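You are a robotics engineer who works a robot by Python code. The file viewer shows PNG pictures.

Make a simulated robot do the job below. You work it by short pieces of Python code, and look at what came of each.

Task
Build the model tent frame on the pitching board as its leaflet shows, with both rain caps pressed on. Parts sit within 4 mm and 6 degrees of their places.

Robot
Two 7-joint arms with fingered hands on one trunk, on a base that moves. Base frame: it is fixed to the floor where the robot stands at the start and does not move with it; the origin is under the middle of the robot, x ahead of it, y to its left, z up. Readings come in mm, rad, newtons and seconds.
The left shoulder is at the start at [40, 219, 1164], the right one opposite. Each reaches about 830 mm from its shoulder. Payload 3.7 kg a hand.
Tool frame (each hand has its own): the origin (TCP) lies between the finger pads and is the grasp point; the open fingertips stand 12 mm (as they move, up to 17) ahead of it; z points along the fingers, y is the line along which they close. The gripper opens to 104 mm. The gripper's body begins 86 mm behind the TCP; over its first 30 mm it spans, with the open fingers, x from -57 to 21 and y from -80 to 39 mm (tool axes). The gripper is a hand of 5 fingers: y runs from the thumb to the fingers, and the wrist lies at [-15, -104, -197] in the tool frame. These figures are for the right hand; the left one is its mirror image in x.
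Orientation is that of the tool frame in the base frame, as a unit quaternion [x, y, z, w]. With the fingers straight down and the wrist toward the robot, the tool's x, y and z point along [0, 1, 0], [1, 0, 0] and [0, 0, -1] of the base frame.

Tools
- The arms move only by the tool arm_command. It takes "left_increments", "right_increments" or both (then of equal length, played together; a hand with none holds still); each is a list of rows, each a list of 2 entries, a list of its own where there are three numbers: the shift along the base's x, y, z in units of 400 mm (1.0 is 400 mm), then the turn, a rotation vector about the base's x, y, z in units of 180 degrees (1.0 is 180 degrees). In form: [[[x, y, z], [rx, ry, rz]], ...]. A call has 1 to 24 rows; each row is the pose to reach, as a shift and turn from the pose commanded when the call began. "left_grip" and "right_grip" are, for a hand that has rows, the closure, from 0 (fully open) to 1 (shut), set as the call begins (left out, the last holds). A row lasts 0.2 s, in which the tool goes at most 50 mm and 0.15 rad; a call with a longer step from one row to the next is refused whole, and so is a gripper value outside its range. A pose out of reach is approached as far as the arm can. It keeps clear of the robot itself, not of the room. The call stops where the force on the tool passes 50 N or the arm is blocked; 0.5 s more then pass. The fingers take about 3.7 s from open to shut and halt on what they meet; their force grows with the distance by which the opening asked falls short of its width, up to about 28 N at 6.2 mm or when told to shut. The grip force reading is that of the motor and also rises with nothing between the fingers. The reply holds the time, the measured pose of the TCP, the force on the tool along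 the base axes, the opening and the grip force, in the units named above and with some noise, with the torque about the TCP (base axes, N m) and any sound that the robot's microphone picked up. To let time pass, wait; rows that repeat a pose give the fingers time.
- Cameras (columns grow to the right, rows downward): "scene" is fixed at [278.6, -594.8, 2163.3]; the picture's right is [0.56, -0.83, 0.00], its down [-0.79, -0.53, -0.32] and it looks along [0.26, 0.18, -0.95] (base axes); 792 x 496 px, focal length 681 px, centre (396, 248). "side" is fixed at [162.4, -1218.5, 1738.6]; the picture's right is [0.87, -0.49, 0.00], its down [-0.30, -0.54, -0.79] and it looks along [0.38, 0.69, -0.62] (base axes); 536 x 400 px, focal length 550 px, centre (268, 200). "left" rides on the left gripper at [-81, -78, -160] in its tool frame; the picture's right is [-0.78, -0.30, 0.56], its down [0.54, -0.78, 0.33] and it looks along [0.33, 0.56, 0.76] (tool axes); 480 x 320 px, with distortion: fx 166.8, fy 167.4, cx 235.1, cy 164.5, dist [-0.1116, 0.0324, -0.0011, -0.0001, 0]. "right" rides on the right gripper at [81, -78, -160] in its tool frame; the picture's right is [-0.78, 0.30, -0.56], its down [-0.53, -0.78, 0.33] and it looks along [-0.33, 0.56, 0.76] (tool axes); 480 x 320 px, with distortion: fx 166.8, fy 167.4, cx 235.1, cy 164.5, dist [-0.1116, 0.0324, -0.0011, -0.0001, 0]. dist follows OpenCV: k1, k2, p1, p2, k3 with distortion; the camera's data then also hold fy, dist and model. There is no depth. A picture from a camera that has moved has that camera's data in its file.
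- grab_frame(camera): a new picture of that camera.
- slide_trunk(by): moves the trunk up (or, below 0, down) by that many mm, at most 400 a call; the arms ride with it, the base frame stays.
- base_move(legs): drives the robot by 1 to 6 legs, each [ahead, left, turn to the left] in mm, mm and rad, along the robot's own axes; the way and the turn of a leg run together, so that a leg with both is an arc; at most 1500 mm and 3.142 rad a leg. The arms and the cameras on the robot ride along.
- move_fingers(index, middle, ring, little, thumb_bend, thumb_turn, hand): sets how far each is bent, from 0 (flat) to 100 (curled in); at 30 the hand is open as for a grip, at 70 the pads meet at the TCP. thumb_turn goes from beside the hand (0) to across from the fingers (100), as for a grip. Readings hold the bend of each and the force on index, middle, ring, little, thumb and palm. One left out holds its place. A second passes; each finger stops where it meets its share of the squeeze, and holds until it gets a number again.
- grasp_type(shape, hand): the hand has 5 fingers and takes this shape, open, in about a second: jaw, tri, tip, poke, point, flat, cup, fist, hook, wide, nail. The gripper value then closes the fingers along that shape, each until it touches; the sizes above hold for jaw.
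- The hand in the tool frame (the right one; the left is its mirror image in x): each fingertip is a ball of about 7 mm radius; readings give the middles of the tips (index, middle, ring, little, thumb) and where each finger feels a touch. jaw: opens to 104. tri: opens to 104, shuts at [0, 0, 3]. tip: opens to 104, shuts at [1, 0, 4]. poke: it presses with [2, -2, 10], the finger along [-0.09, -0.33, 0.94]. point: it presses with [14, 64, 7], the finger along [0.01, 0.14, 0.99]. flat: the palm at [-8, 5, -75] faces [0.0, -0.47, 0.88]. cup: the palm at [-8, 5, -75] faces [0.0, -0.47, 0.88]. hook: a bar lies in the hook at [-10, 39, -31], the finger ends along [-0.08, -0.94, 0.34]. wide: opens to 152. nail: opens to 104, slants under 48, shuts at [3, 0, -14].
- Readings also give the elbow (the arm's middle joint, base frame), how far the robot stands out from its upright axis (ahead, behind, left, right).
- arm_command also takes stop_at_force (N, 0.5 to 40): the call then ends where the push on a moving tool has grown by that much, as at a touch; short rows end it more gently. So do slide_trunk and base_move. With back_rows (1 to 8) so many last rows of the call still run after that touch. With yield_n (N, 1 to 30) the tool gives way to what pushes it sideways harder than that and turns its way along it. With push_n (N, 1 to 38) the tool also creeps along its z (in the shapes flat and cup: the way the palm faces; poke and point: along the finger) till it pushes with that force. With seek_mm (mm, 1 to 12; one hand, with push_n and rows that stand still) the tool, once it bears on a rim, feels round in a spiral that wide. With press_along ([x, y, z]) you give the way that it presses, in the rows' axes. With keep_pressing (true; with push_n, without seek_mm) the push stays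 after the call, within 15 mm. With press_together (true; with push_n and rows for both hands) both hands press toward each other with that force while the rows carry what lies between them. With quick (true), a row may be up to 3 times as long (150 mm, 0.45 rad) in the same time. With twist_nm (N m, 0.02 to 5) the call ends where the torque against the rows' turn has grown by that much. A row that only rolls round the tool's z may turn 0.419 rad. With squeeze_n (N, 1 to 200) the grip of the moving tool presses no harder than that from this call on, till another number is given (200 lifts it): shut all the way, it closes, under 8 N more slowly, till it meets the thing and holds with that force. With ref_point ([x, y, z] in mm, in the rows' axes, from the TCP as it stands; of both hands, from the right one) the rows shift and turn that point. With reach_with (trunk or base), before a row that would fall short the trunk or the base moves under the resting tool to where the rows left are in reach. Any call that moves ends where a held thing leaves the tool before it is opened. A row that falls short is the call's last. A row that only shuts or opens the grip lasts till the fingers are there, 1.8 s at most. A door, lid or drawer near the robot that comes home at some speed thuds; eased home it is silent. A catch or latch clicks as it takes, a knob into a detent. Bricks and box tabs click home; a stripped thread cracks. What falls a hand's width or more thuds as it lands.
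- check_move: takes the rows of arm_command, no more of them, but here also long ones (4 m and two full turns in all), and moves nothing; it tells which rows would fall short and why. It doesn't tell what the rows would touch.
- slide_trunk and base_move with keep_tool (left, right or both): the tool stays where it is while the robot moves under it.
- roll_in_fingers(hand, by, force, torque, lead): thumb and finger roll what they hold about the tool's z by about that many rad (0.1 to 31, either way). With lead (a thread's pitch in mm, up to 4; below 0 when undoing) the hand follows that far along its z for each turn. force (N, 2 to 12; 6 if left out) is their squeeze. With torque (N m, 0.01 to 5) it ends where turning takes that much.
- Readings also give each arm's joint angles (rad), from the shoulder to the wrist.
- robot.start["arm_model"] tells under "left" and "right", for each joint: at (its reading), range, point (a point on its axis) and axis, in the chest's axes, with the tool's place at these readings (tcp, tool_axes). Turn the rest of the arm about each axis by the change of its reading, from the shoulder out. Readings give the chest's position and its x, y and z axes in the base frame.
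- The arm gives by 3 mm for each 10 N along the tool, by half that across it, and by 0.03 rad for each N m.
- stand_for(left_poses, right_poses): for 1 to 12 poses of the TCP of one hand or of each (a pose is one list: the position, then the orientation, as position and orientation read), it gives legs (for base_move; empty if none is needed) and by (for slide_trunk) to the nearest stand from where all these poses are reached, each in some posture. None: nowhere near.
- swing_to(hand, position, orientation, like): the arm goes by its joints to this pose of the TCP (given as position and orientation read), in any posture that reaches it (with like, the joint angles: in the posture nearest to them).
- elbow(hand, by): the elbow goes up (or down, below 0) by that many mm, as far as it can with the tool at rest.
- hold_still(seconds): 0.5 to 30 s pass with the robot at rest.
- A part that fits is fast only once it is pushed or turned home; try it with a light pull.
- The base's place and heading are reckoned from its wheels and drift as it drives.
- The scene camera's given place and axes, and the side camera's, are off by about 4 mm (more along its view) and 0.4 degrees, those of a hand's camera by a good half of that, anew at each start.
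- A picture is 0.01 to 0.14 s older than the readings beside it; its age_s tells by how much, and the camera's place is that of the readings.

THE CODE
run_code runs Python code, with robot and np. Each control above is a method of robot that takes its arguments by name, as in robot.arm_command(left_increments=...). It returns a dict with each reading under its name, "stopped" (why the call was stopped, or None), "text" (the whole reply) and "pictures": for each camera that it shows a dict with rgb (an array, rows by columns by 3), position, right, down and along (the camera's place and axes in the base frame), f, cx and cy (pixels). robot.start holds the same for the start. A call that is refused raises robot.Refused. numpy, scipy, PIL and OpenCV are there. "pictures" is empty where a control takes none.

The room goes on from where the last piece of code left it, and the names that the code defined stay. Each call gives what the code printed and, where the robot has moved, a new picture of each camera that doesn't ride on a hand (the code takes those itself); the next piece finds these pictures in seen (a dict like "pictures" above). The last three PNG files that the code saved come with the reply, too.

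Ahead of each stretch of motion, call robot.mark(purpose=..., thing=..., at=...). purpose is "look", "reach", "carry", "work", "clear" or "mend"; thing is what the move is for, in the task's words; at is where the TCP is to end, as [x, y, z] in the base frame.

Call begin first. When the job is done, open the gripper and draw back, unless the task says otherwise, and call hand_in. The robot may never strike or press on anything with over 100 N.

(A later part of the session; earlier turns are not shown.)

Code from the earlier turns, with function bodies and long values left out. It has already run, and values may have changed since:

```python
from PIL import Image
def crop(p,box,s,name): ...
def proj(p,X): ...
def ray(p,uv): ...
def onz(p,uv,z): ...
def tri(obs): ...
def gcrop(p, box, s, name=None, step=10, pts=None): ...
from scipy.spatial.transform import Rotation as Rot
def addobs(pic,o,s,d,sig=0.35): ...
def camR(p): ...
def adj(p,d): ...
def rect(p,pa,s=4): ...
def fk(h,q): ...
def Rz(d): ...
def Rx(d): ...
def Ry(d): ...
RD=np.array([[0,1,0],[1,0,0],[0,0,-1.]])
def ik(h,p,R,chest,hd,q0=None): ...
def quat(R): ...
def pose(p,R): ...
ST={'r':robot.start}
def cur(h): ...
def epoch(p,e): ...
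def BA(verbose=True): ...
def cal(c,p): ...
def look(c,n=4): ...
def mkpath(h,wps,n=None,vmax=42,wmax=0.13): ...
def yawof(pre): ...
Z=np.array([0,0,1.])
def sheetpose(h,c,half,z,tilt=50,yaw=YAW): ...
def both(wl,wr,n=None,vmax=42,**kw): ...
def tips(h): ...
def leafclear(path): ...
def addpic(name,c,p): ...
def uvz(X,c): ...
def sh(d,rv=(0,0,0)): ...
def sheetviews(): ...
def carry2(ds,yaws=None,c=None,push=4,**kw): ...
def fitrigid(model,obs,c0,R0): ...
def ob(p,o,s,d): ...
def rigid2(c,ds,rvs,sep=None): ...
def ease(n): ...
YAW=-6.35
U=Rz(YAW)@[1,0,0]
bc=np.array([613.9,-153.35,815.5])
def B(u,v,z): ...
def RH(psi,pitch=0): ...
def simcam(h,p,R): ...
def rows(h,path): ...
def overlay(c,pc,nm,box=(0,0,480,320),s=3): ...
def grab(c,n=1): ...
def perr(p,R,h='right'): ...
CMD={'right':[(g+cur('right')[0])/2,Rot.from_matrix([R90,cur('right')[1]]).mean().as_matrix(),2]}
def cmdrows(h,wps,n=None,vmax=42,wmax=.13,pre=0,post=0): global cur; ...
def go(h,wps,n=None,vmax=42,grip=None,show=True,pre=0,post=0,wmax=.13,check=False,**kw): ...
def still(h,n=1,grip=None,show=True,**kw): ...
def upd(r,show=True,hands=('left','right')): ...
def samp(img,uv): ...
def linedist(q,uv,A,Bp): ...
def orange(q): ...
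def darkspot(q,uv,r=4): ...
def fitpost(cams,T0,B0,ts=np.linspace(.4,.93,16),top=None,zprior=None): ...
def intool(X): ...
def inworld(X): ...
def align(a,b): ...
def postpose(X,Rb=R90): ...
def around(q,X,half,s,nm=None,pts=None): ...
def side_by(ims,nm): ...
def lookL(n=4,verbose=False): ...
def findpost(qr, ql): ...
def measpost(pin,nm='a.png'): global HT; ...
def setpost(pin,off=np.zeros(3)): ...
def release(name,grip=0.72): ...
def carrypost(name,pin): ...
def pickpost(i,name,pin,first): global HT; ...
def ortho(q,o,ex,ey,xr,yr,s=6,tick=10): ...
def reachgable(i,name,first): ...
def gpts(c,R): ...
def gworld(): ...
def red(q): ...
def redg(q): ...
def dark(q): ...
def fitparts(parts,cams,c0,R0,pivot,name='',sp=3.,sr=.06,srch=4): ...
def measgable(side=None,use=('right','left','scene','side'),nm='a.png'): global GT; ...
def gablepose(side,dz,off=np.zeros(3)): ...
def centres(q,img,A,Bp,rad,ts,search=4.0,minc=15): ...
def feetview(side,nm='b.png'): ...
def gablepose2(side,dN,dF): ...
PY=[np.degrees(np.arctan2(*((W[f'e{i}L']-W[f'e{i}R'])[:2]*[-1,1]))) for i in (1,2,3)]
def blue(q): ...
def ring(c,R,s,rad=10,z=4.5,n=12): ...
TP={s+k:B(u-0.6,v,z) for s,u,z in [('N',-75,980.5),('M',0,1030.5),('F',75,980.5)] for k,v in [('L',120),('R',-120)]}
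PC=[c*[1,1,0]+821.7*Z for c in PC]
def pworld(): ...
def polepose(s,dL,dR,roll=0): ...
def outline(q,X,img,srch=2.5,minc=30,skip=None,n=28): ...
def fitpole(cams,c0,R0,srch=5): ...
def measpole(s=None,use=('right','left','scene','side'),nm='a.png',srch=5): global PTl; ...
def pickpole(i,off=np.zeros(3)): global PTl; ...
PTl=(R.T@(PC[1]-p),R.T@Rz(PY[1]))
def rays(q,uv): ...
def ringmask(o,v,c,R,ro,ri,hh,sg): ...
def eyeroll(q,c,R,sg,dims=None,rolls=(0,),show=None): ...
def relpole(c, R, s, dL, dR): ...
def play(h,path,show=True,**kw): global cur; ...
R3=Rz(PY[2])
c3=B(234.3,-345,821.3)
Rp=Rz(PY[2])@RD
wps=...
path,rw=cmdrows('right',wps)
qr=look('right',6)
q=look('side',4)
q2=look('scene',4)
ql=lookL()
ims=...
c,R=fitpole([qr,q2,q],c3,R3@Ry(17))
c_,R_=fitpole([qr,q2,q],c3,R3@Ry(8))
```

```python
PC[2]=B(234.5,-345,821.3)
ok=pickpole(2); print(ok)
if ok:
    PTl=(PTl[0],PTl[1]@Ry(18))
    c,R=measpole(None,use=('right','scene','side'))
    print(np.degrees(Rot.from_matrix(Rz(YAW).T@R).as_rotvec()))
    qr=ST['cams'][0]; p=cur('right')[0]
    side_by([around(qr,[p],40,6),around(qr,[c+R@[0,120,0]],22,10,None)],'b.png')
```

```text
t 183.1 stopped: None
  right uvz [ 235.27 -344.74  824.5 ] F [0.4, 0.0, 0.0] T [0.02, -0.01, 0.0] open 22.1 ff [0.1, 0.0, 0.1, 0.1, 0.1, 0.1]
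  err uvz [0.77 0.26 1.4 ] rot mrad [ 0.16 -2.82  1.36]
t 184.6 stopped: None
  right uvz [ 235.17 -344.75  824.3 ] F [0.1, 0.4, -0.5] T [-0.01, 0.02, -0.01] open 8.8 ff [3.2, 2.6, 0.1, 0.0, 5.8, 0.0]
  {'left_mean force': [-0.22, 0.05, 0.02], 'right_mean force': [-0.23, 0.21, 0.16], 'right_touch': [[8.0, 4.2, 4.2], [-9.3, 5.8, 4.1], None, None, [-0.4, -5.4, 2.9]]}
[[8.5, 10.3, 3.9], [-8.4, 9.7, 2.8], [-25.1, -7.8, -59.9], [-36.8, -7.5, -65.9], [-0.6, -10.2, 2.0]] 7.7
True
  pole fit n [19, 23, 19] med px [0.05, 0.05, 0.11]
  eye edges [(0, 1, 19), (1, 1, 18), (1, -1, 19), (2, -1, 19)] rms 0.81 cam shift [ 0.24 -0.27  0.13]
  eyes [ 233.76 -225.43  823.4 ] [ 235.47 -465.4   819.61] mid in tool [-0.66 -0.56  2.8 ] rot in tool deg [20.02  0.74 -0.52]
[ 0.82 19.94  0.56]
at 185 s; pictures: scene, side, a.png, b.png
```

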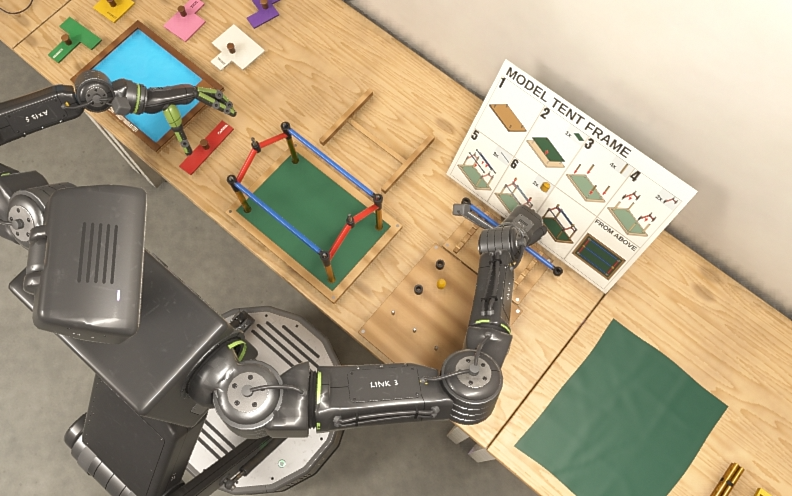

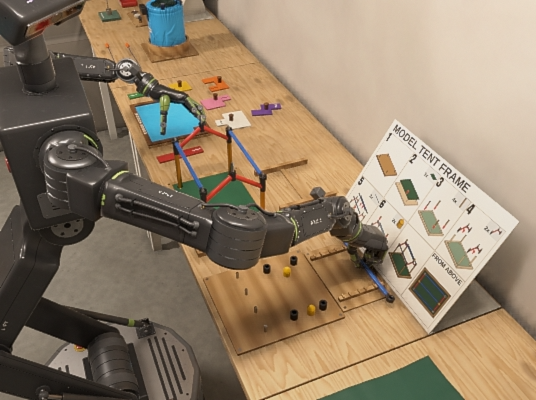

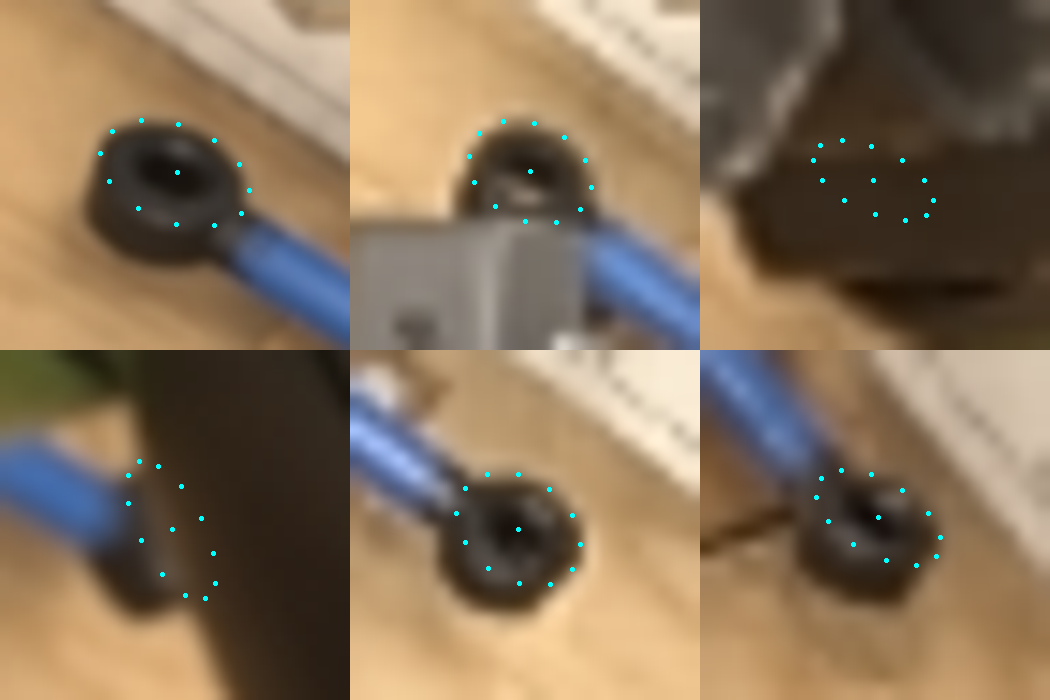

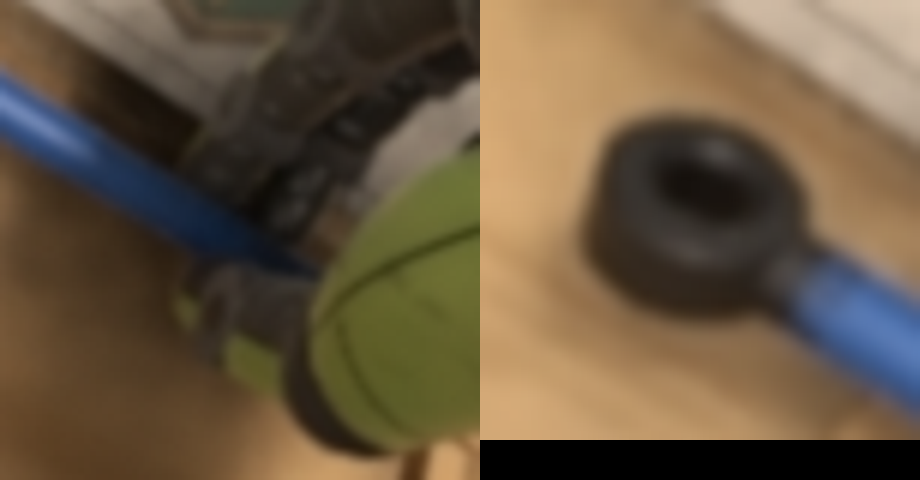

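```python
pg,Rg=polepose('M',np.array([0,0,16.]),np.array([0,0,16.]))
p0,R0,_=CMD['right']
from scipy.spatial.transform import Slerp
sl=Slerp([0,1],Rot.from_matrix([R0,Rg]))
S=lambda t: sl(t).as_matrix()
wps=[(p0+40*Z,R0),(B(210,-330,950),S(.15)),(B(150,-255,1040),S(.45)),(B(70,-115,1078),S(.8)),(pg+B(8,-10,838)-bc,Rg),(pg,Rg)]
path,rw=cmdrows('right',wps,vmax=34)
print(len(rw)); print(robot.check_move(right_increments=rw)['text'])
for p,R in path: print(uvz(p,bc))
pe,Re=polepose('M',np.array([0,0,-20.]),np.array([0,0,-20.]))
print(robot.check_move(right_increments=cmdrows('right',wps+[(pe,Re)],vmax=45)[1])['text'])
```

```text
19
every row is in reach
right fingertips at the last pose, as now bent (base frame): [[625.0, -146.0, 1049.0], [622.0, -163.0, 1050.0], [582.0, -174.0, 1103.0], [579.0, -184.0, 1109.0], [603.0, -152.0, 1044.0]]
[ 234.65 -344.95  839.57]
[ 234.27 -344.76  871.93]
[ 227.78 -341.27  903.38]
[ 216.95 -334.81  933.18]
[ 204.86 -325.58  961.73]
[ 191.52 -311.07  987.36]
[ 177.13 -292.89 1009.92]
[ 161.78 -271.86 1029.12]
[ 145.33 -248.04 1043.49]
[ 129.47 -222.18 1054.8 ]
[ 114.27 -195.22 1064.27]
[  99.2  -167.53 1071.66]
[  83.86 -139.45 1076.49]
[  67.88 -111.35 1078.  ]
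[  51.76  -83.28 1077.64]
[  35.63  -55.22 1076.65]
[  19.06  -27.48 1074.62]
[   2.94   -4.01 1064.29]
[  -1.02    0.7  1049.31]
every row is in reach
right fingertips at the last pose, as now bent (base frame): [[625.0, -146.0, 1013.0], [622.0, -163.0, 1014.0], [582.0, -174.0, 1067.0], [579.0, -184.0, 1073.0], [603.0, -152.0, 1008.0]]
at 185 s; pictures: scene, side
```

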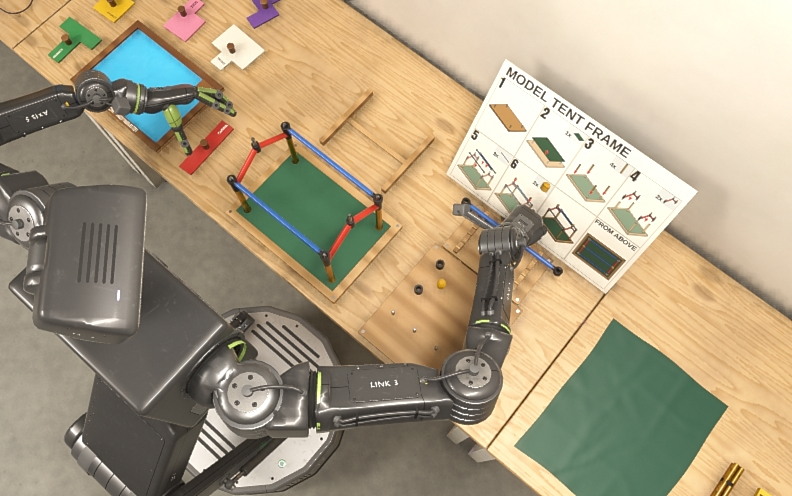

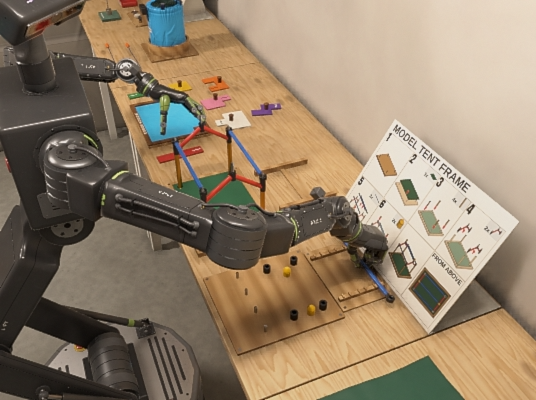

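```python
robot.mark(purpose='carry',thing='third long pole (ridge) of the tent frame',at=pe.tolist())
r=go('right',wps,vmax=34)
c,R=measpole('M',srch=7)
print(np.degrees(Rot.from_matrix(Rz(YAW).T@R).as_rotvec()))
qr,ql=ST['cams'][:2]
side_by([around(qr,[TP['ML']],30,9),around(ql,[TP['ML']],45,6)],'b.png')
```

```text
t 188.9 stopped: None
  right uvz [  -0.47   -0.3  1049.9 ] F [0.0, 0.3, -0.3] T [-0.03, 0.01, 0.01] open 8.4 ff [2.5, 2.8, 0.0, 0.0, 5.4, 0.0]
  {'right_touch': [[9.6, 3.9, 3.9], [-9.3, 4.4, 3.8], None, None, [-0.6, -6.0, 3.3]]}
  err uvz [ 0.55 -1.    0.59] rot mrad [ 1.24 -1.47 -0.48]
  pole fit n [16, 2, 11, 21] med px [0.06, 0.55, 0.19, 0.13]
  eye edges [(0, 1, 19), (1, 1, 19), (2, 1, 21), (3, 1, 9), (3, -1, 21)] rms 1.2 cam shift [-0.33 -0.24 -0.33]
  eyes [   0.08  119.57 1044.48] [  -0.24 -120.42 1046.86] mid in tool [-0.07 -1.09  4.11] rot in tool deg [18.67  0.11 -0.58]
  eye-pin L [ 0.68 -0.43 13.98] R [ 0.36 -0.42 16.36]
[-0.57 -1.43 -0.07]
at 189 s; pictures: scene, side, a.png, b.png
```

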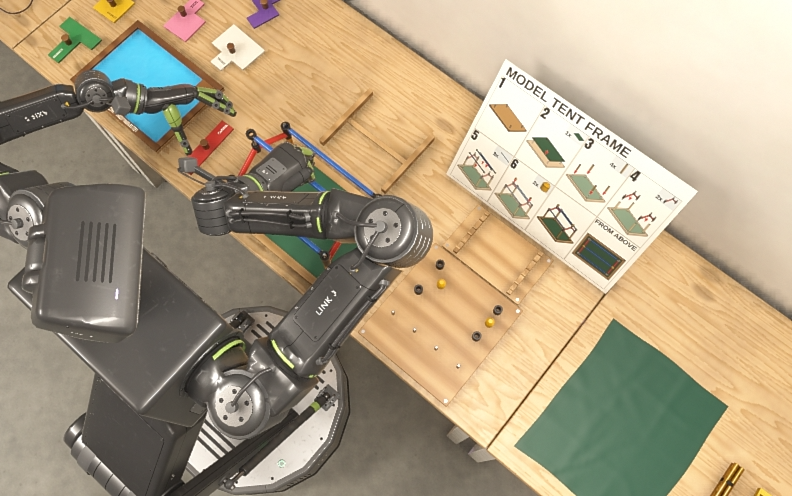

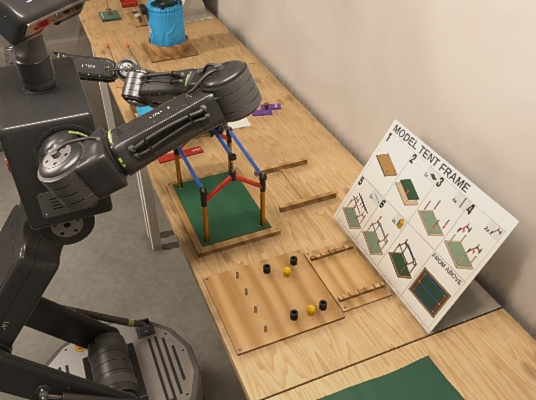

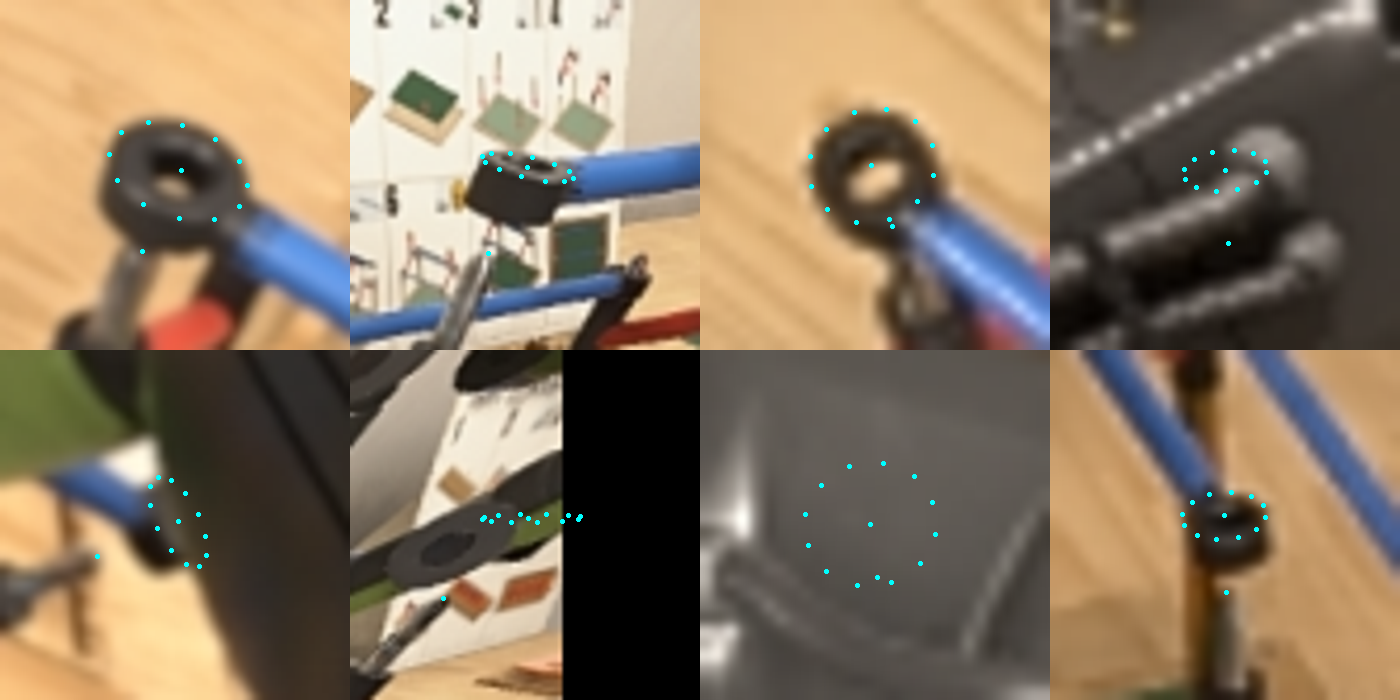

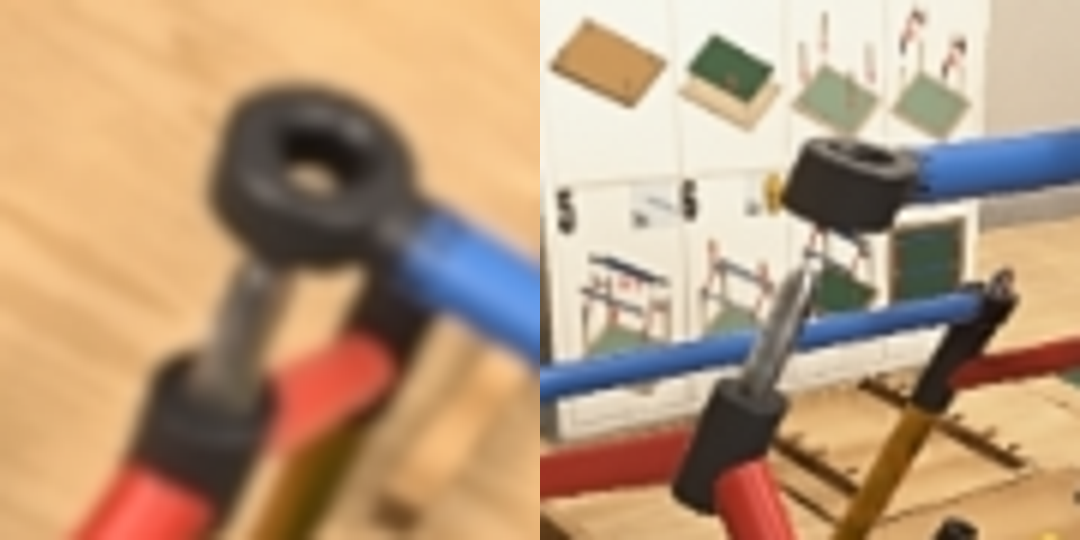

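```python
ql=lookL(); 
print(uvz(ql['position'],bc))
def cyl(c,R,r,h0,h1,n=24):
    t=np.linspace(0,2*np.pi,n,endpoint=False)
    return np.vstack([c+np.c_[r*np.cos(t),r*np.sin(t),np.full(n,h)]@R.T for h in (h0,h1)])
E=c+R@[0,120,0]
ims=[]
for d in (0,-5,-10,-15):
    X=cyl(E,R@Ry(d),9.1,-5,5)
    ims.append(around(ql,[E],22,10,None,proj(ql,X)))
o=Image.new('RGB',(1320,880))
for i,im in enumerate(ims+[around(ql,[E],22,10)]): o.paste(im,((i%3)*440,(i//3)*440))
o.save('b.png')
```

```text
[-113.16  305.57 1089.56]
at 189 s; pictures: b.png
```

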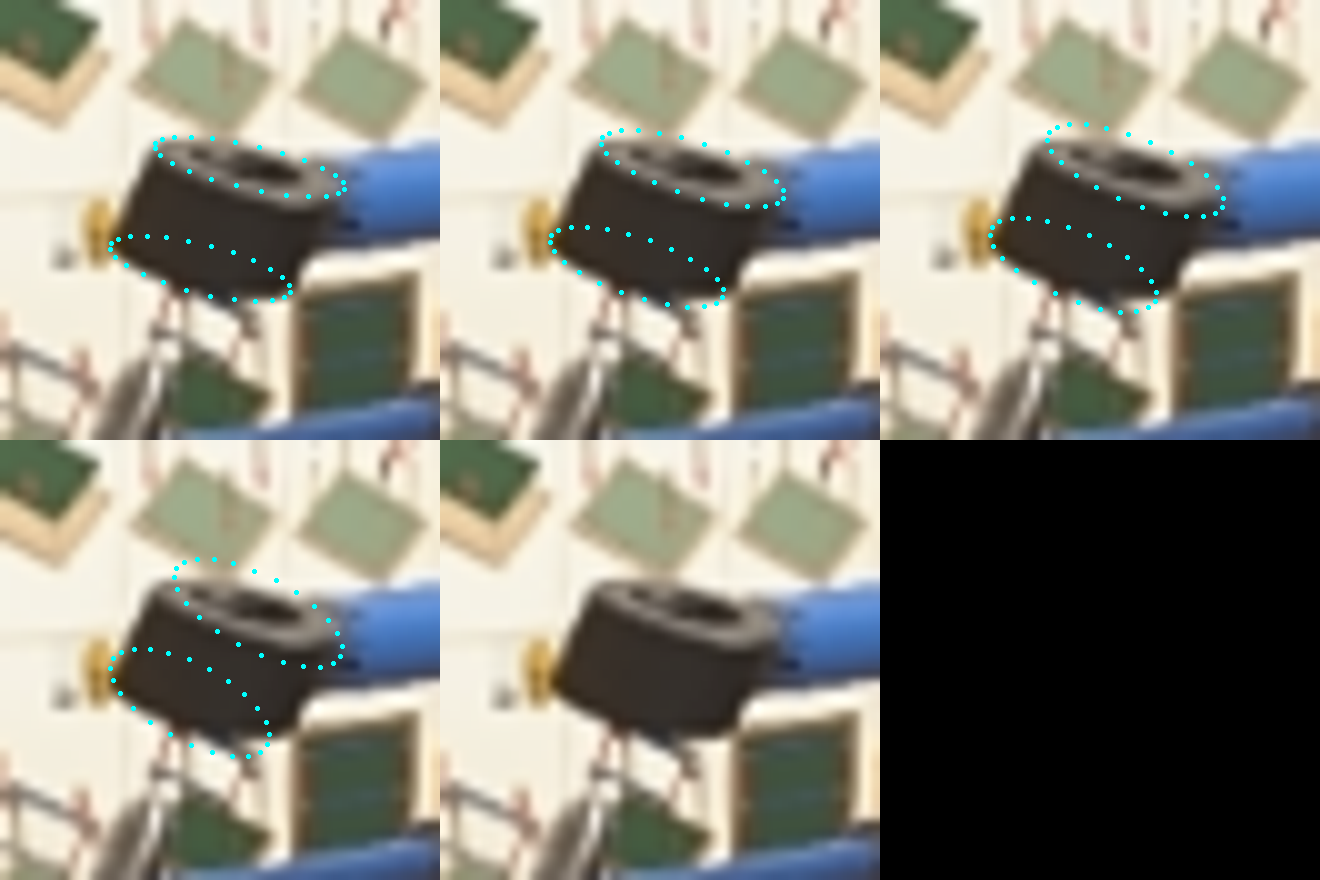

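```python
d=lambda z,u=0,v=0:np.array([u,v,z],float)
w1=relpole(c,R,'M',d(8,0.3,0.3),d(8,0.3,0.3)); w2=relpole(c,R,'M',d(-2,0.3,0.3),d(-2,0.3,0.3))
r=go('right',[w1,w2],n=5,stop_at_force=3)
c,R=measpole('M')
```

```text
t 191.0 stopped: None
  right uvz [   0.51    0.81 1032.2 ] F [0.1, -0.5, -1.0] T [-0.01, -0.01, 0.0] open 8.4 ff [2.6, 2.8, 0.1, 0.0, 5.4, 0.0]
  {'right_touch': [[8.9, 4.0, 4.1], [-8.9, 3.6, 3.5], None, None, [-0.5, -6.9, 2.9]]}
  err uvz [ 1.36 -0.05 -0.26] rot mrad [-4.26 -8.07 -3.25]
  pole fit n [5, 11, 11, 22] med px [0.67, 0.06, 0.22, 0.07]
  eye edges [(0, 1, 19), (1, 1, 18), (1, -1, 9), (2, 1, 21), (3, -1, 21)] rms 1.86 cam shift [-0.63  0.24 -0.36]
  eyes [  -0.29  120.95 1028.41] [   1.13 -119.05 1028.76] mid in tool [ 0.15 -1.27  3.38] rot in tool deg [18.07  0.39 -1.06]
  eye-pin L [ 0.31  0.95 -2.09] R [ 1.73  0.95 -1.74]
at 191 s; pictures: scene, side, a.png
```

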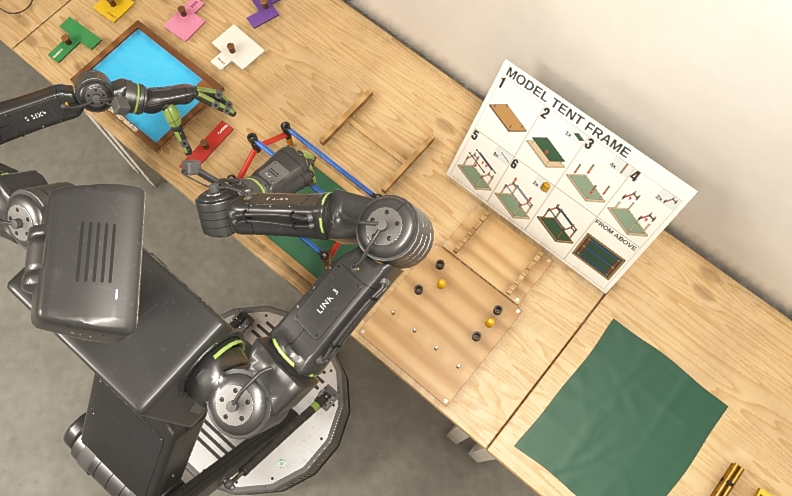

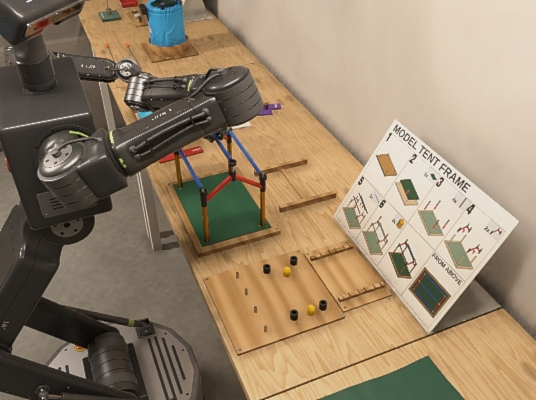

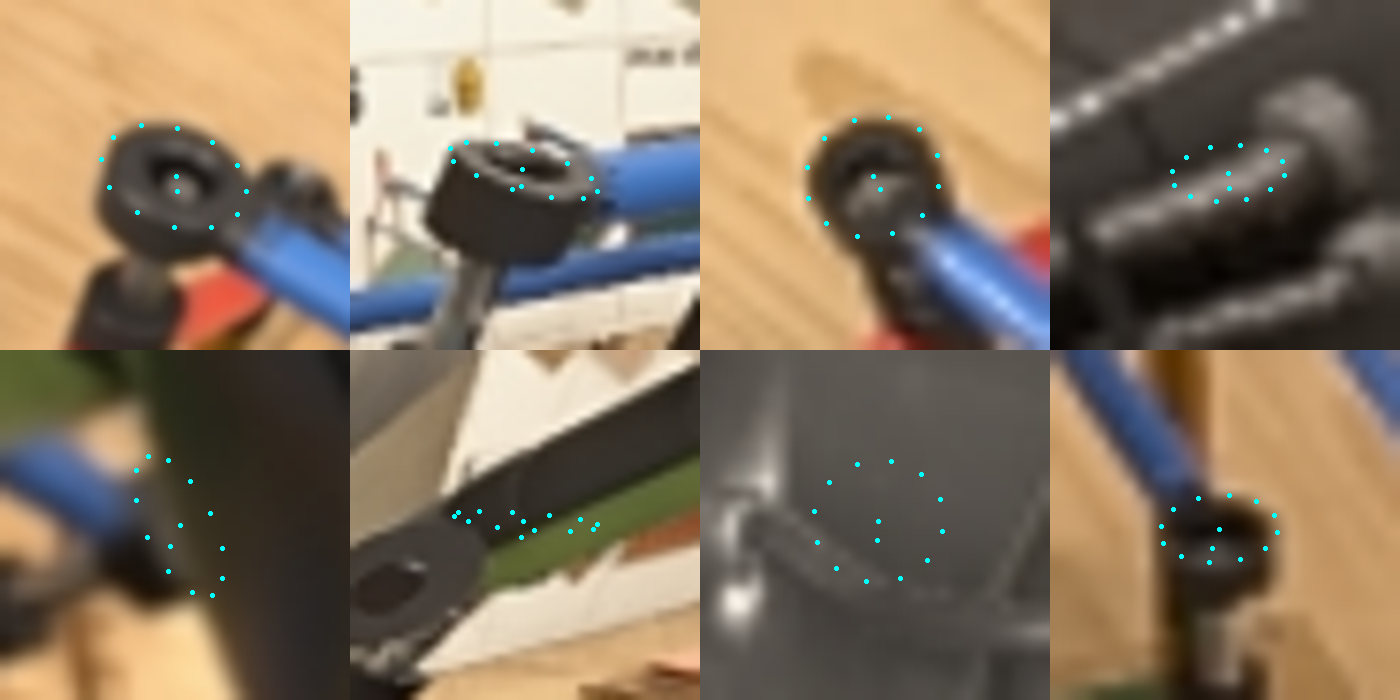

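```python
w2=relpole(c,R,'M',d(-22,0.2,0.4),d(-22,0.8,0.4))
r=go('right',[w2],n=6,stop_at_force=3)
c,R=measpole('M')
qr,ql,qs,qd=ST['cams']
side_by([around(qr,[TP['ML']-15*Z],26,8),around(ql,[TP['ML']-15*Z],35,6),around(qd,[TP['MR']-15*Z],16,13)],'b.png')
```

```text
t 193.0 stopped: stopped in row 6 (right hand): the force on the tool changed by as much as was asked; the commanded pose now lies on the row's line, as far along as the tool got
  right uvz [   0.18   -0.73 1013.6 ] F [1.2, -0.4, 0.7] T [-0.03, 0.0, 0.02] open 8.7 ff [3.1, 3.2, 0.0, 0.0, 5.8, 0.0]
  {'right_touch': [[8.8, 4.7, 4.2], [-9.7, 4.2, 3.3], None, None, [-0.7, -6.2, 2.1]]}
  pole fit n [7, 18, 10, 23] med px [0.54, 0.05, 0.06, 0.09]
  eye edges [(0, 1, 15), (1, 1, 18), (1, -1, 11), (2, 1, 21), (3, 1, 19), (3, -1, 20)] rms 2.63 cam shift [-0.25  0.37 -0.15]
  eyes [   0.38  119.61 1009.85] [   2.05 -120.38 1007.97] mid in tool [ 0.37 -0.47  4.77] rot in tool deg [10.5   0.73 -1.15]
  eye-pin L [  0.98  -0.39 -20.65] R [  2.65  -0.38 -22.53]
at 193 s; pictures: scene, side, a.png, b.png
```

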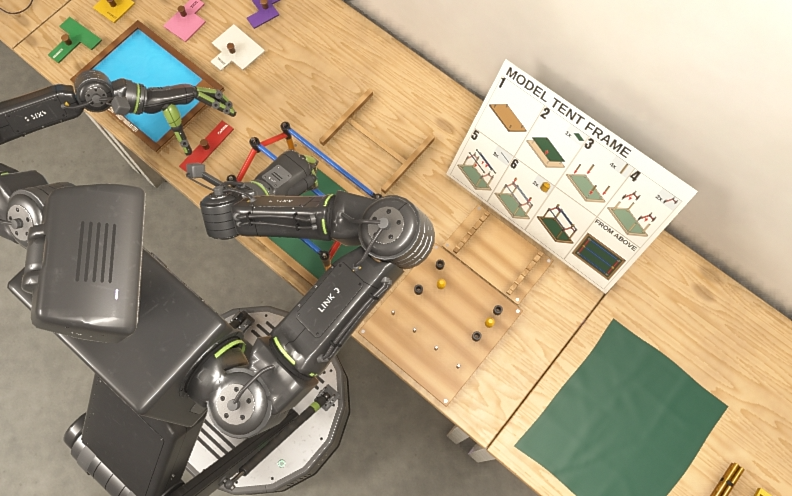

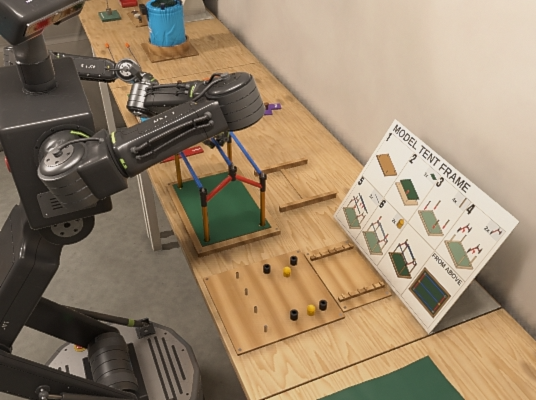

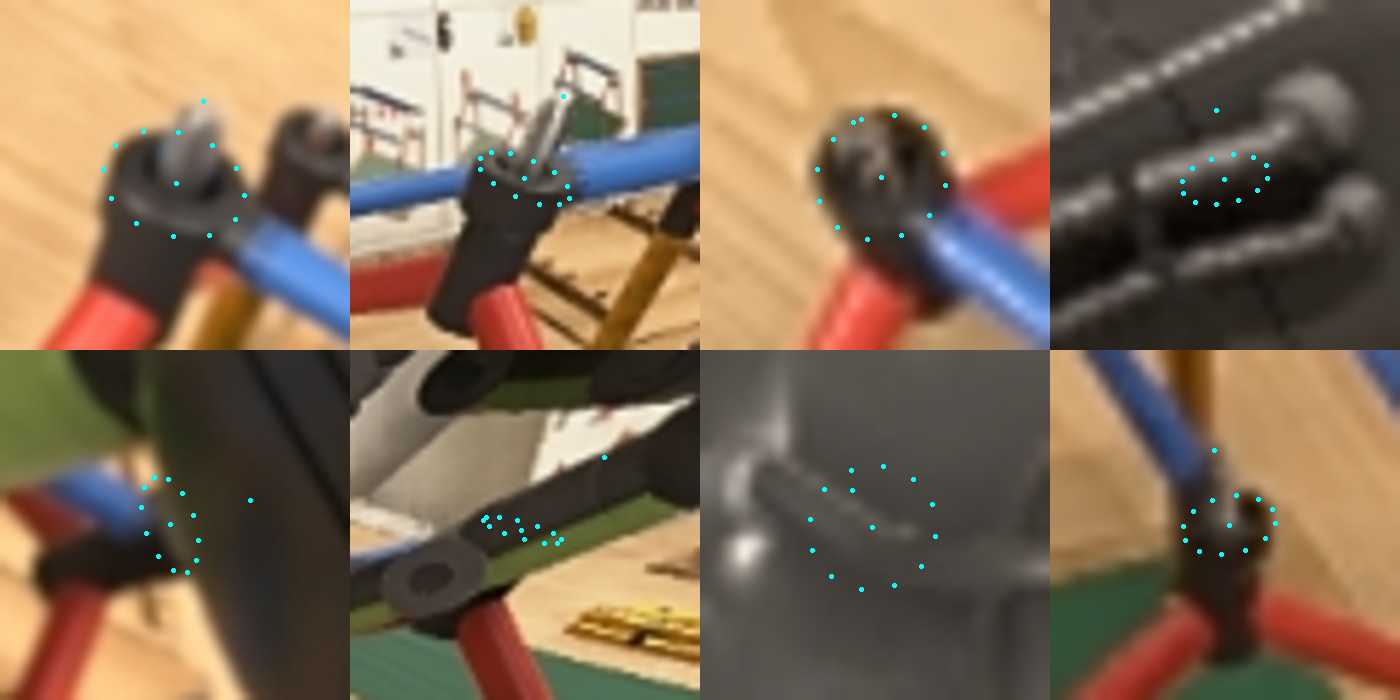

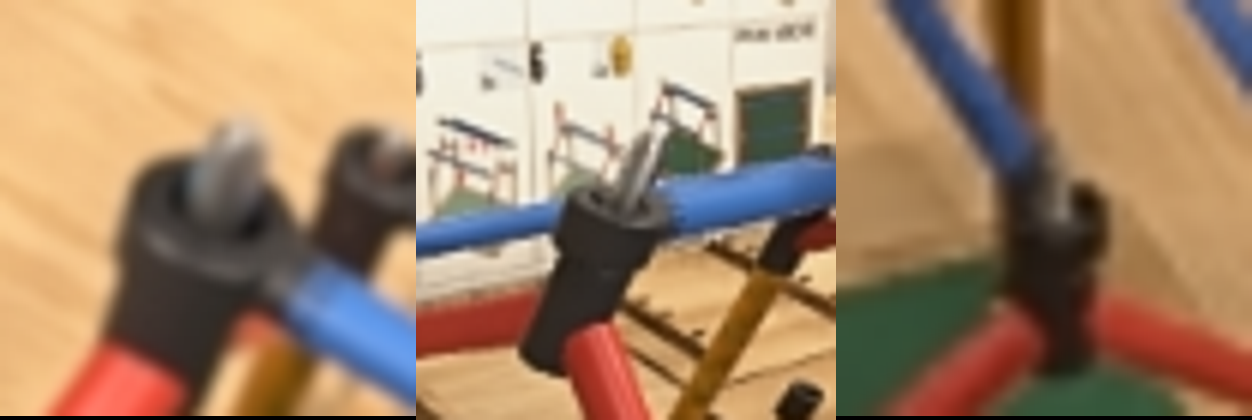

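```python
r=release('third long pole (ridge) of the tent frame',0.70)
q=look('side',8); q2=look('scene',8)
CP=[B(60.8,-298.9,808.3),B(60.4,-423.1,808.3)]
ims=[]
for qq in (q,q2):
    for cc in CP:
        ims.append(around(qq,[cc+11*Z],12,14,None,proj(qq,cyl(cc,np.eye(3),9,0,18,12))))
side_by(ims,'b.png')
p0,R0,_=CMD['right']
wps=[(p0+45*Z-6*U,R0),(B(15,-60,1085),RH(15,12)),(B(50,-170,1075),RH(50,3)),(B(62,-270,980),RH(88)),(CP[0]+100*Z,RH(100)),(CP[0]+52*Z,RH(100))]
path,rw=cmdrows('right',wps,vmax=34)
print(len(rw)); print(robot.check_move(right_increments=rw)['text'])
for p,R in path: print(uvz(p,bc))
```

```text
t 194.5 stopped: None
  right uvz [   0.18   -0.73 1013.3 ] F [0.5, 0.2, 0.6] T [-0.02, 0.0, -0.03] open 31.1 ff [0.0, 0.0, 0.1, 0.0, 0.0, 0.0]
  {'left_mean force': [0.08, 0.02, -0.07], 'right_mean force': [-0.13, 0.03, 0.19]}
19
every row is in reach
right fingertips at the last pose, as now bent (base frame): [[630.0, -434.0, 856.0], [647.0, -433.0, 856.0], [666.0, -461.0, 917.0], [677.0, -463.0, 924.0], [643.0, -480.0, 858.0]]
[  -2.74   -0.63 1029.74]
[  -5.71   -1.03 1060.64]
[   1.49  -21.21 1076.04]
[  11.97  -51.09 1084.29]
[  20.48  -75.66 1084.79]
[  28.95  -98.39 1083.74]
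[  37.06 -120.45 1081.89]
[  43.98 -141.88 1079.35]
[  48.9  -162.77 1076.22]
[  51.68 -183.35 1070.93]
[  54.23 -203.96 1058.61]
[  56.66 -224.03 1040.65]
[  58.9  -242.95 1018.96]
[  60.88 -260.07  995.44]
[  62.34 -275.92  970.25]
[  61.67 -291.07  941.18]
[  60.8  -298.89  909.52]
[  60.8  -298.9   876.71]
[  60.8 -298.9  860.3]
at 194 s; pictures: scene, side, b.png
```

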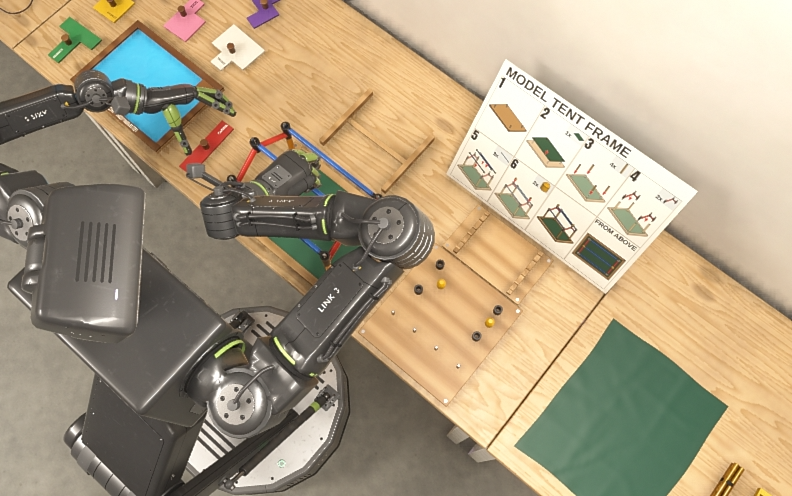

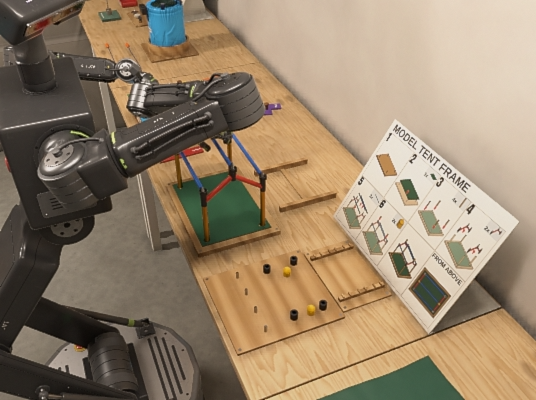

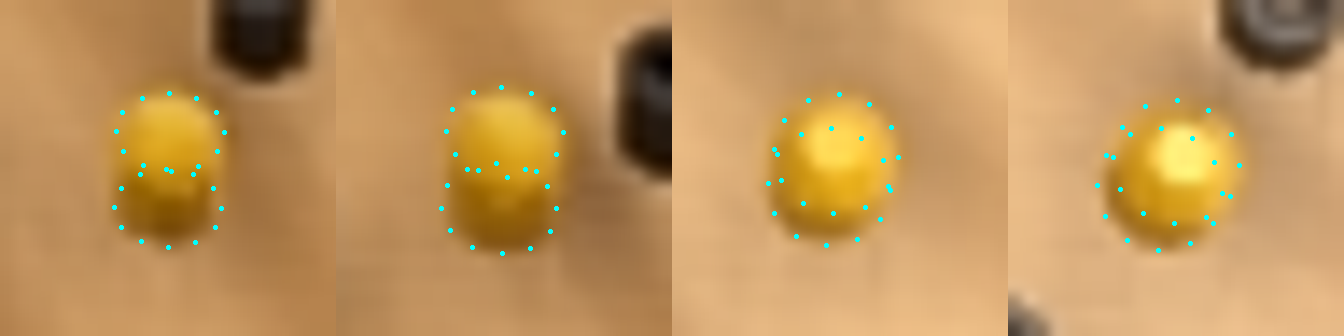

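```python
robot.mark(purpose='reach',thing='first rain cap',at=(CP[0]+13*Z).tolist())
r=go('right',wps,vmax=34)
qr=look('right',8)
Image.fromarray(qr['rgb']).resize((960,640),Image.LANCZOS).save('a.png')
side_by([around(qr,[CP[0]+11*Z],20,12,None,proj(qr,cyl(CP[0],np.eye(3),9,0,18,16))),around(qr,[CP[0]+11*Z],20,12),around(qr,[CP[1]+11*Z],20,12,None,proj(qr,cyl(CP[1],np.eye(3),9,0,18,16)))],'b.png')
print(r['right_fingertips'])
```

```text
t 198.8 stopped: None
  right uvz [  60.61 -299.58  861.2 ] F [-0.6, 0.3, 0.7] T [0.01, 0.01, 0.0] open 30.7 ff [0.1, 0.0, 0.0, 0.0, 0.0, 0.1]
  err uvz [-0.19 -0.68  0.9 ] rot mrad [ 0.28 -1.98  4.34]
[[9.2, 22.8, 4.1], [-7.8, 23.3, 4.5], [-25.2, -7.0, -55.1], [-36.5, -9.4, -62.5], [-1.0, -23.8, 2.4]]
at 199 s; pictures: scene, side, a.png, b.png
```

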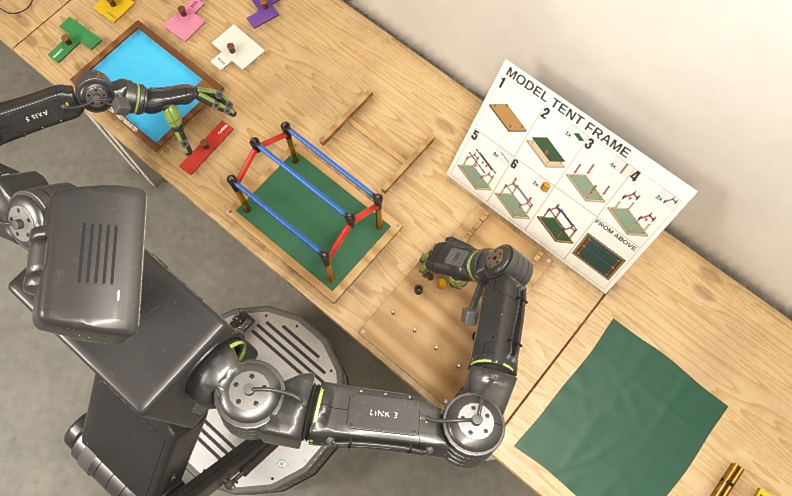

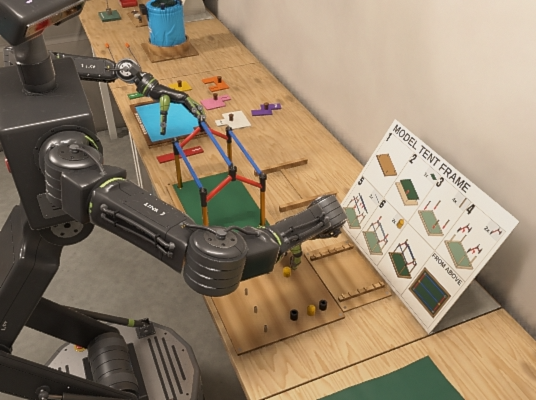

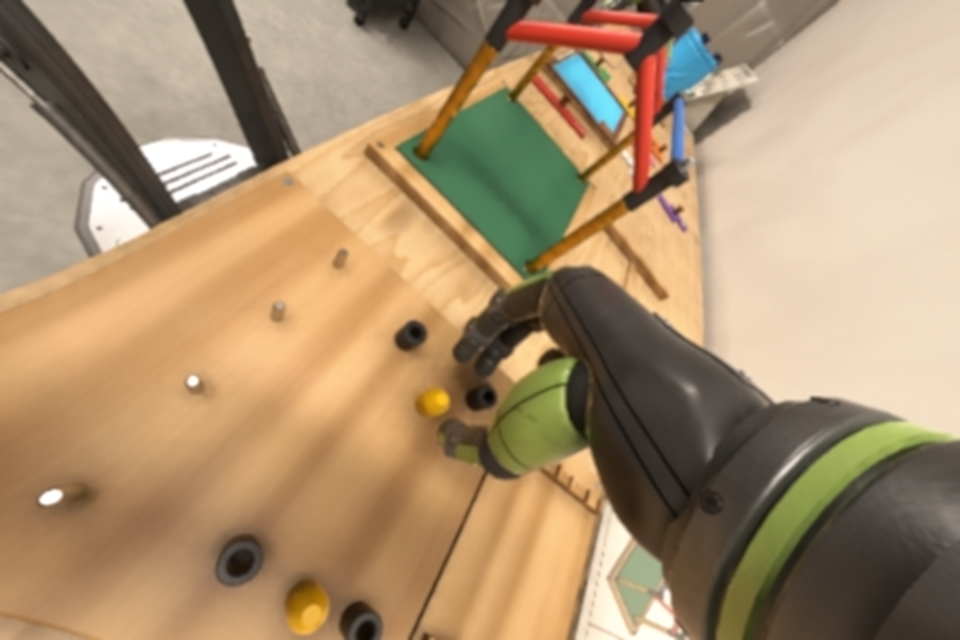

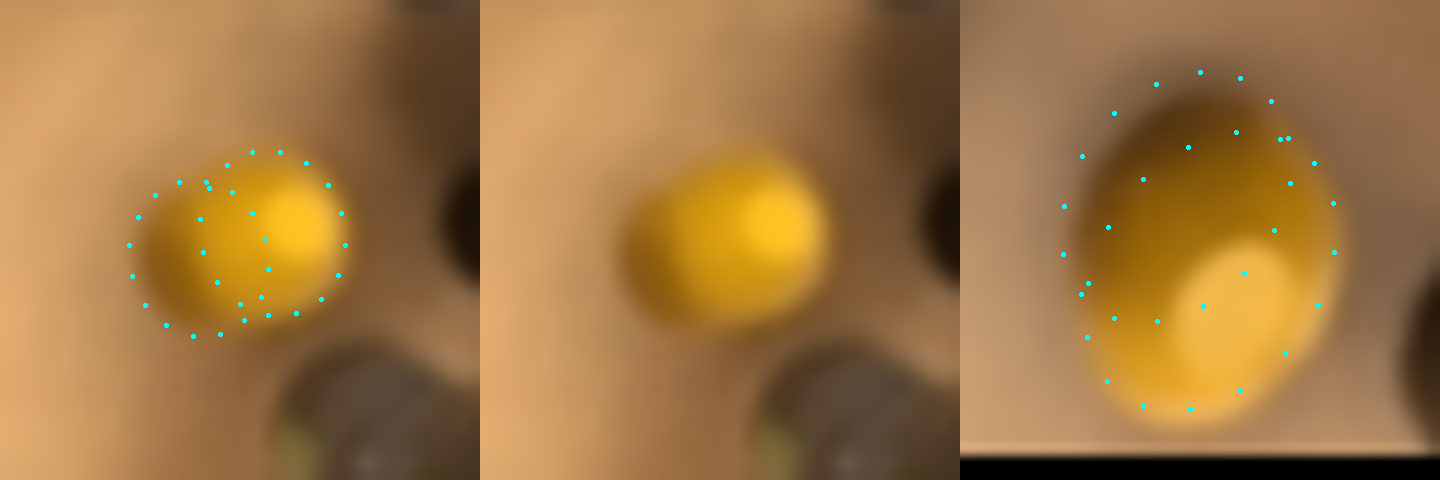

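```python
def capfit(cams,c0):
    # bright flat top, centroid
    obs=[]
    for q in cams:
        uv=proj(q,[c0])[0]; f=q['f32']; yy,xx=np.mgrid[:f.shape[0],:f.shape[1]]
        rad=np.linalg.norm(proj(q,[c0+7*q['right']])[0]-uv)
        m=(np.hypot(xx-uv[0],yy-uv[1])<rad)&(f[...,0]-f[...,2]>90); g=f[...,1]; th=np.percentile(g[m],72)
        w=(g-th).clip(0)*m; obs.append((q,np.array([(w*xx).sum(),(w*yy).sum()])/w.sum()))
    return obs
qs=look('scene',8); qd=look('side',8)
ob=capfit([qr,qs],CP[0]+22*Z); print(ob[0][1],ob[1][1]); 
for zz in (829,831,833): print(zz,[uvz(onz(q,uv,zz),bc) for q,uv in ob])
g=B(61.2,-298.8,821.3)
r=go('right',[(g,RH(100))],n=4)
print(uvz(cur('right')[0],bc))
if np.linalg.norm(cur('right')[0]-g)<2.6:
    r=still('right',1,grip=0.93,squeeze_n=10); print(r['right_fingertips'],r['right_finger_force'])
qr=look('right',8); qd=look('side',6)
side_by([around(qr,[CP[0]+11*Z],30,9,None,proj(qr,cyl(CP[0],np.eye(3),9,0,16,16))),around(qr,[CP[0]+11*Z],30,9),around(qd,[CP[0]+11*Z],22,12)],'b.png')
```

```text
[220.27 199.2 ] [440.87 281.92]
829 [array([  60.65, -297.61,  829.  ]), array([  60.69, -296.47,  829.  ])]
831 [array([  59.96, -298.59,  831.  ]), array([  60.17, -296.74,  831.  ])]
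833 [array([  59.27, -299.56,  833.  ]), array([  59.65, -297.  ,  833.  ])]
t 200.0 stopped: None
  right uvz [  62.01 -298.62  821.4 ] F [-0.1, -0.9, -1.0] T [-0.03, -0.01, -0.02] open 30.7 ff [0.0, 0.0, 0.1, 0.0, 0.1, 0.0]
  err uvz [0.81 0.18 0.1 ] rot mrad [ 0.28 -1.98  4.34]
[  62.01 -298.62  821.4 ]
t 201.9 stopped: None
  right uvz [  61.58 -298.37  821.5 ] F [0.8, -0.6, 0.1] T [-0.01, 0.03, -0.01] open 11.3 ff [3.1, 3.6, 0.0, 0.0, 6.9, 0.0]
  {'left_mean force': [0.18, 0.05, 0.1], 'right_mean force': [0.11, -0.04, -0.16], 'right_touch': [[5.7, 7.1, 4.5], [-6.3, 6.8, 3.5], None, None, [0.1, -8.7, 3.1]]}
[[9.0, 11.9, 4.2], [-9.0, 10.9, 4.4], [-24.8, -5.6, -63.6], [-36.2, -6.5, -69.0], [-0.2, -12.3, 1.9]] 9.0
at 202 s; pictures: scene, side, b.png
```

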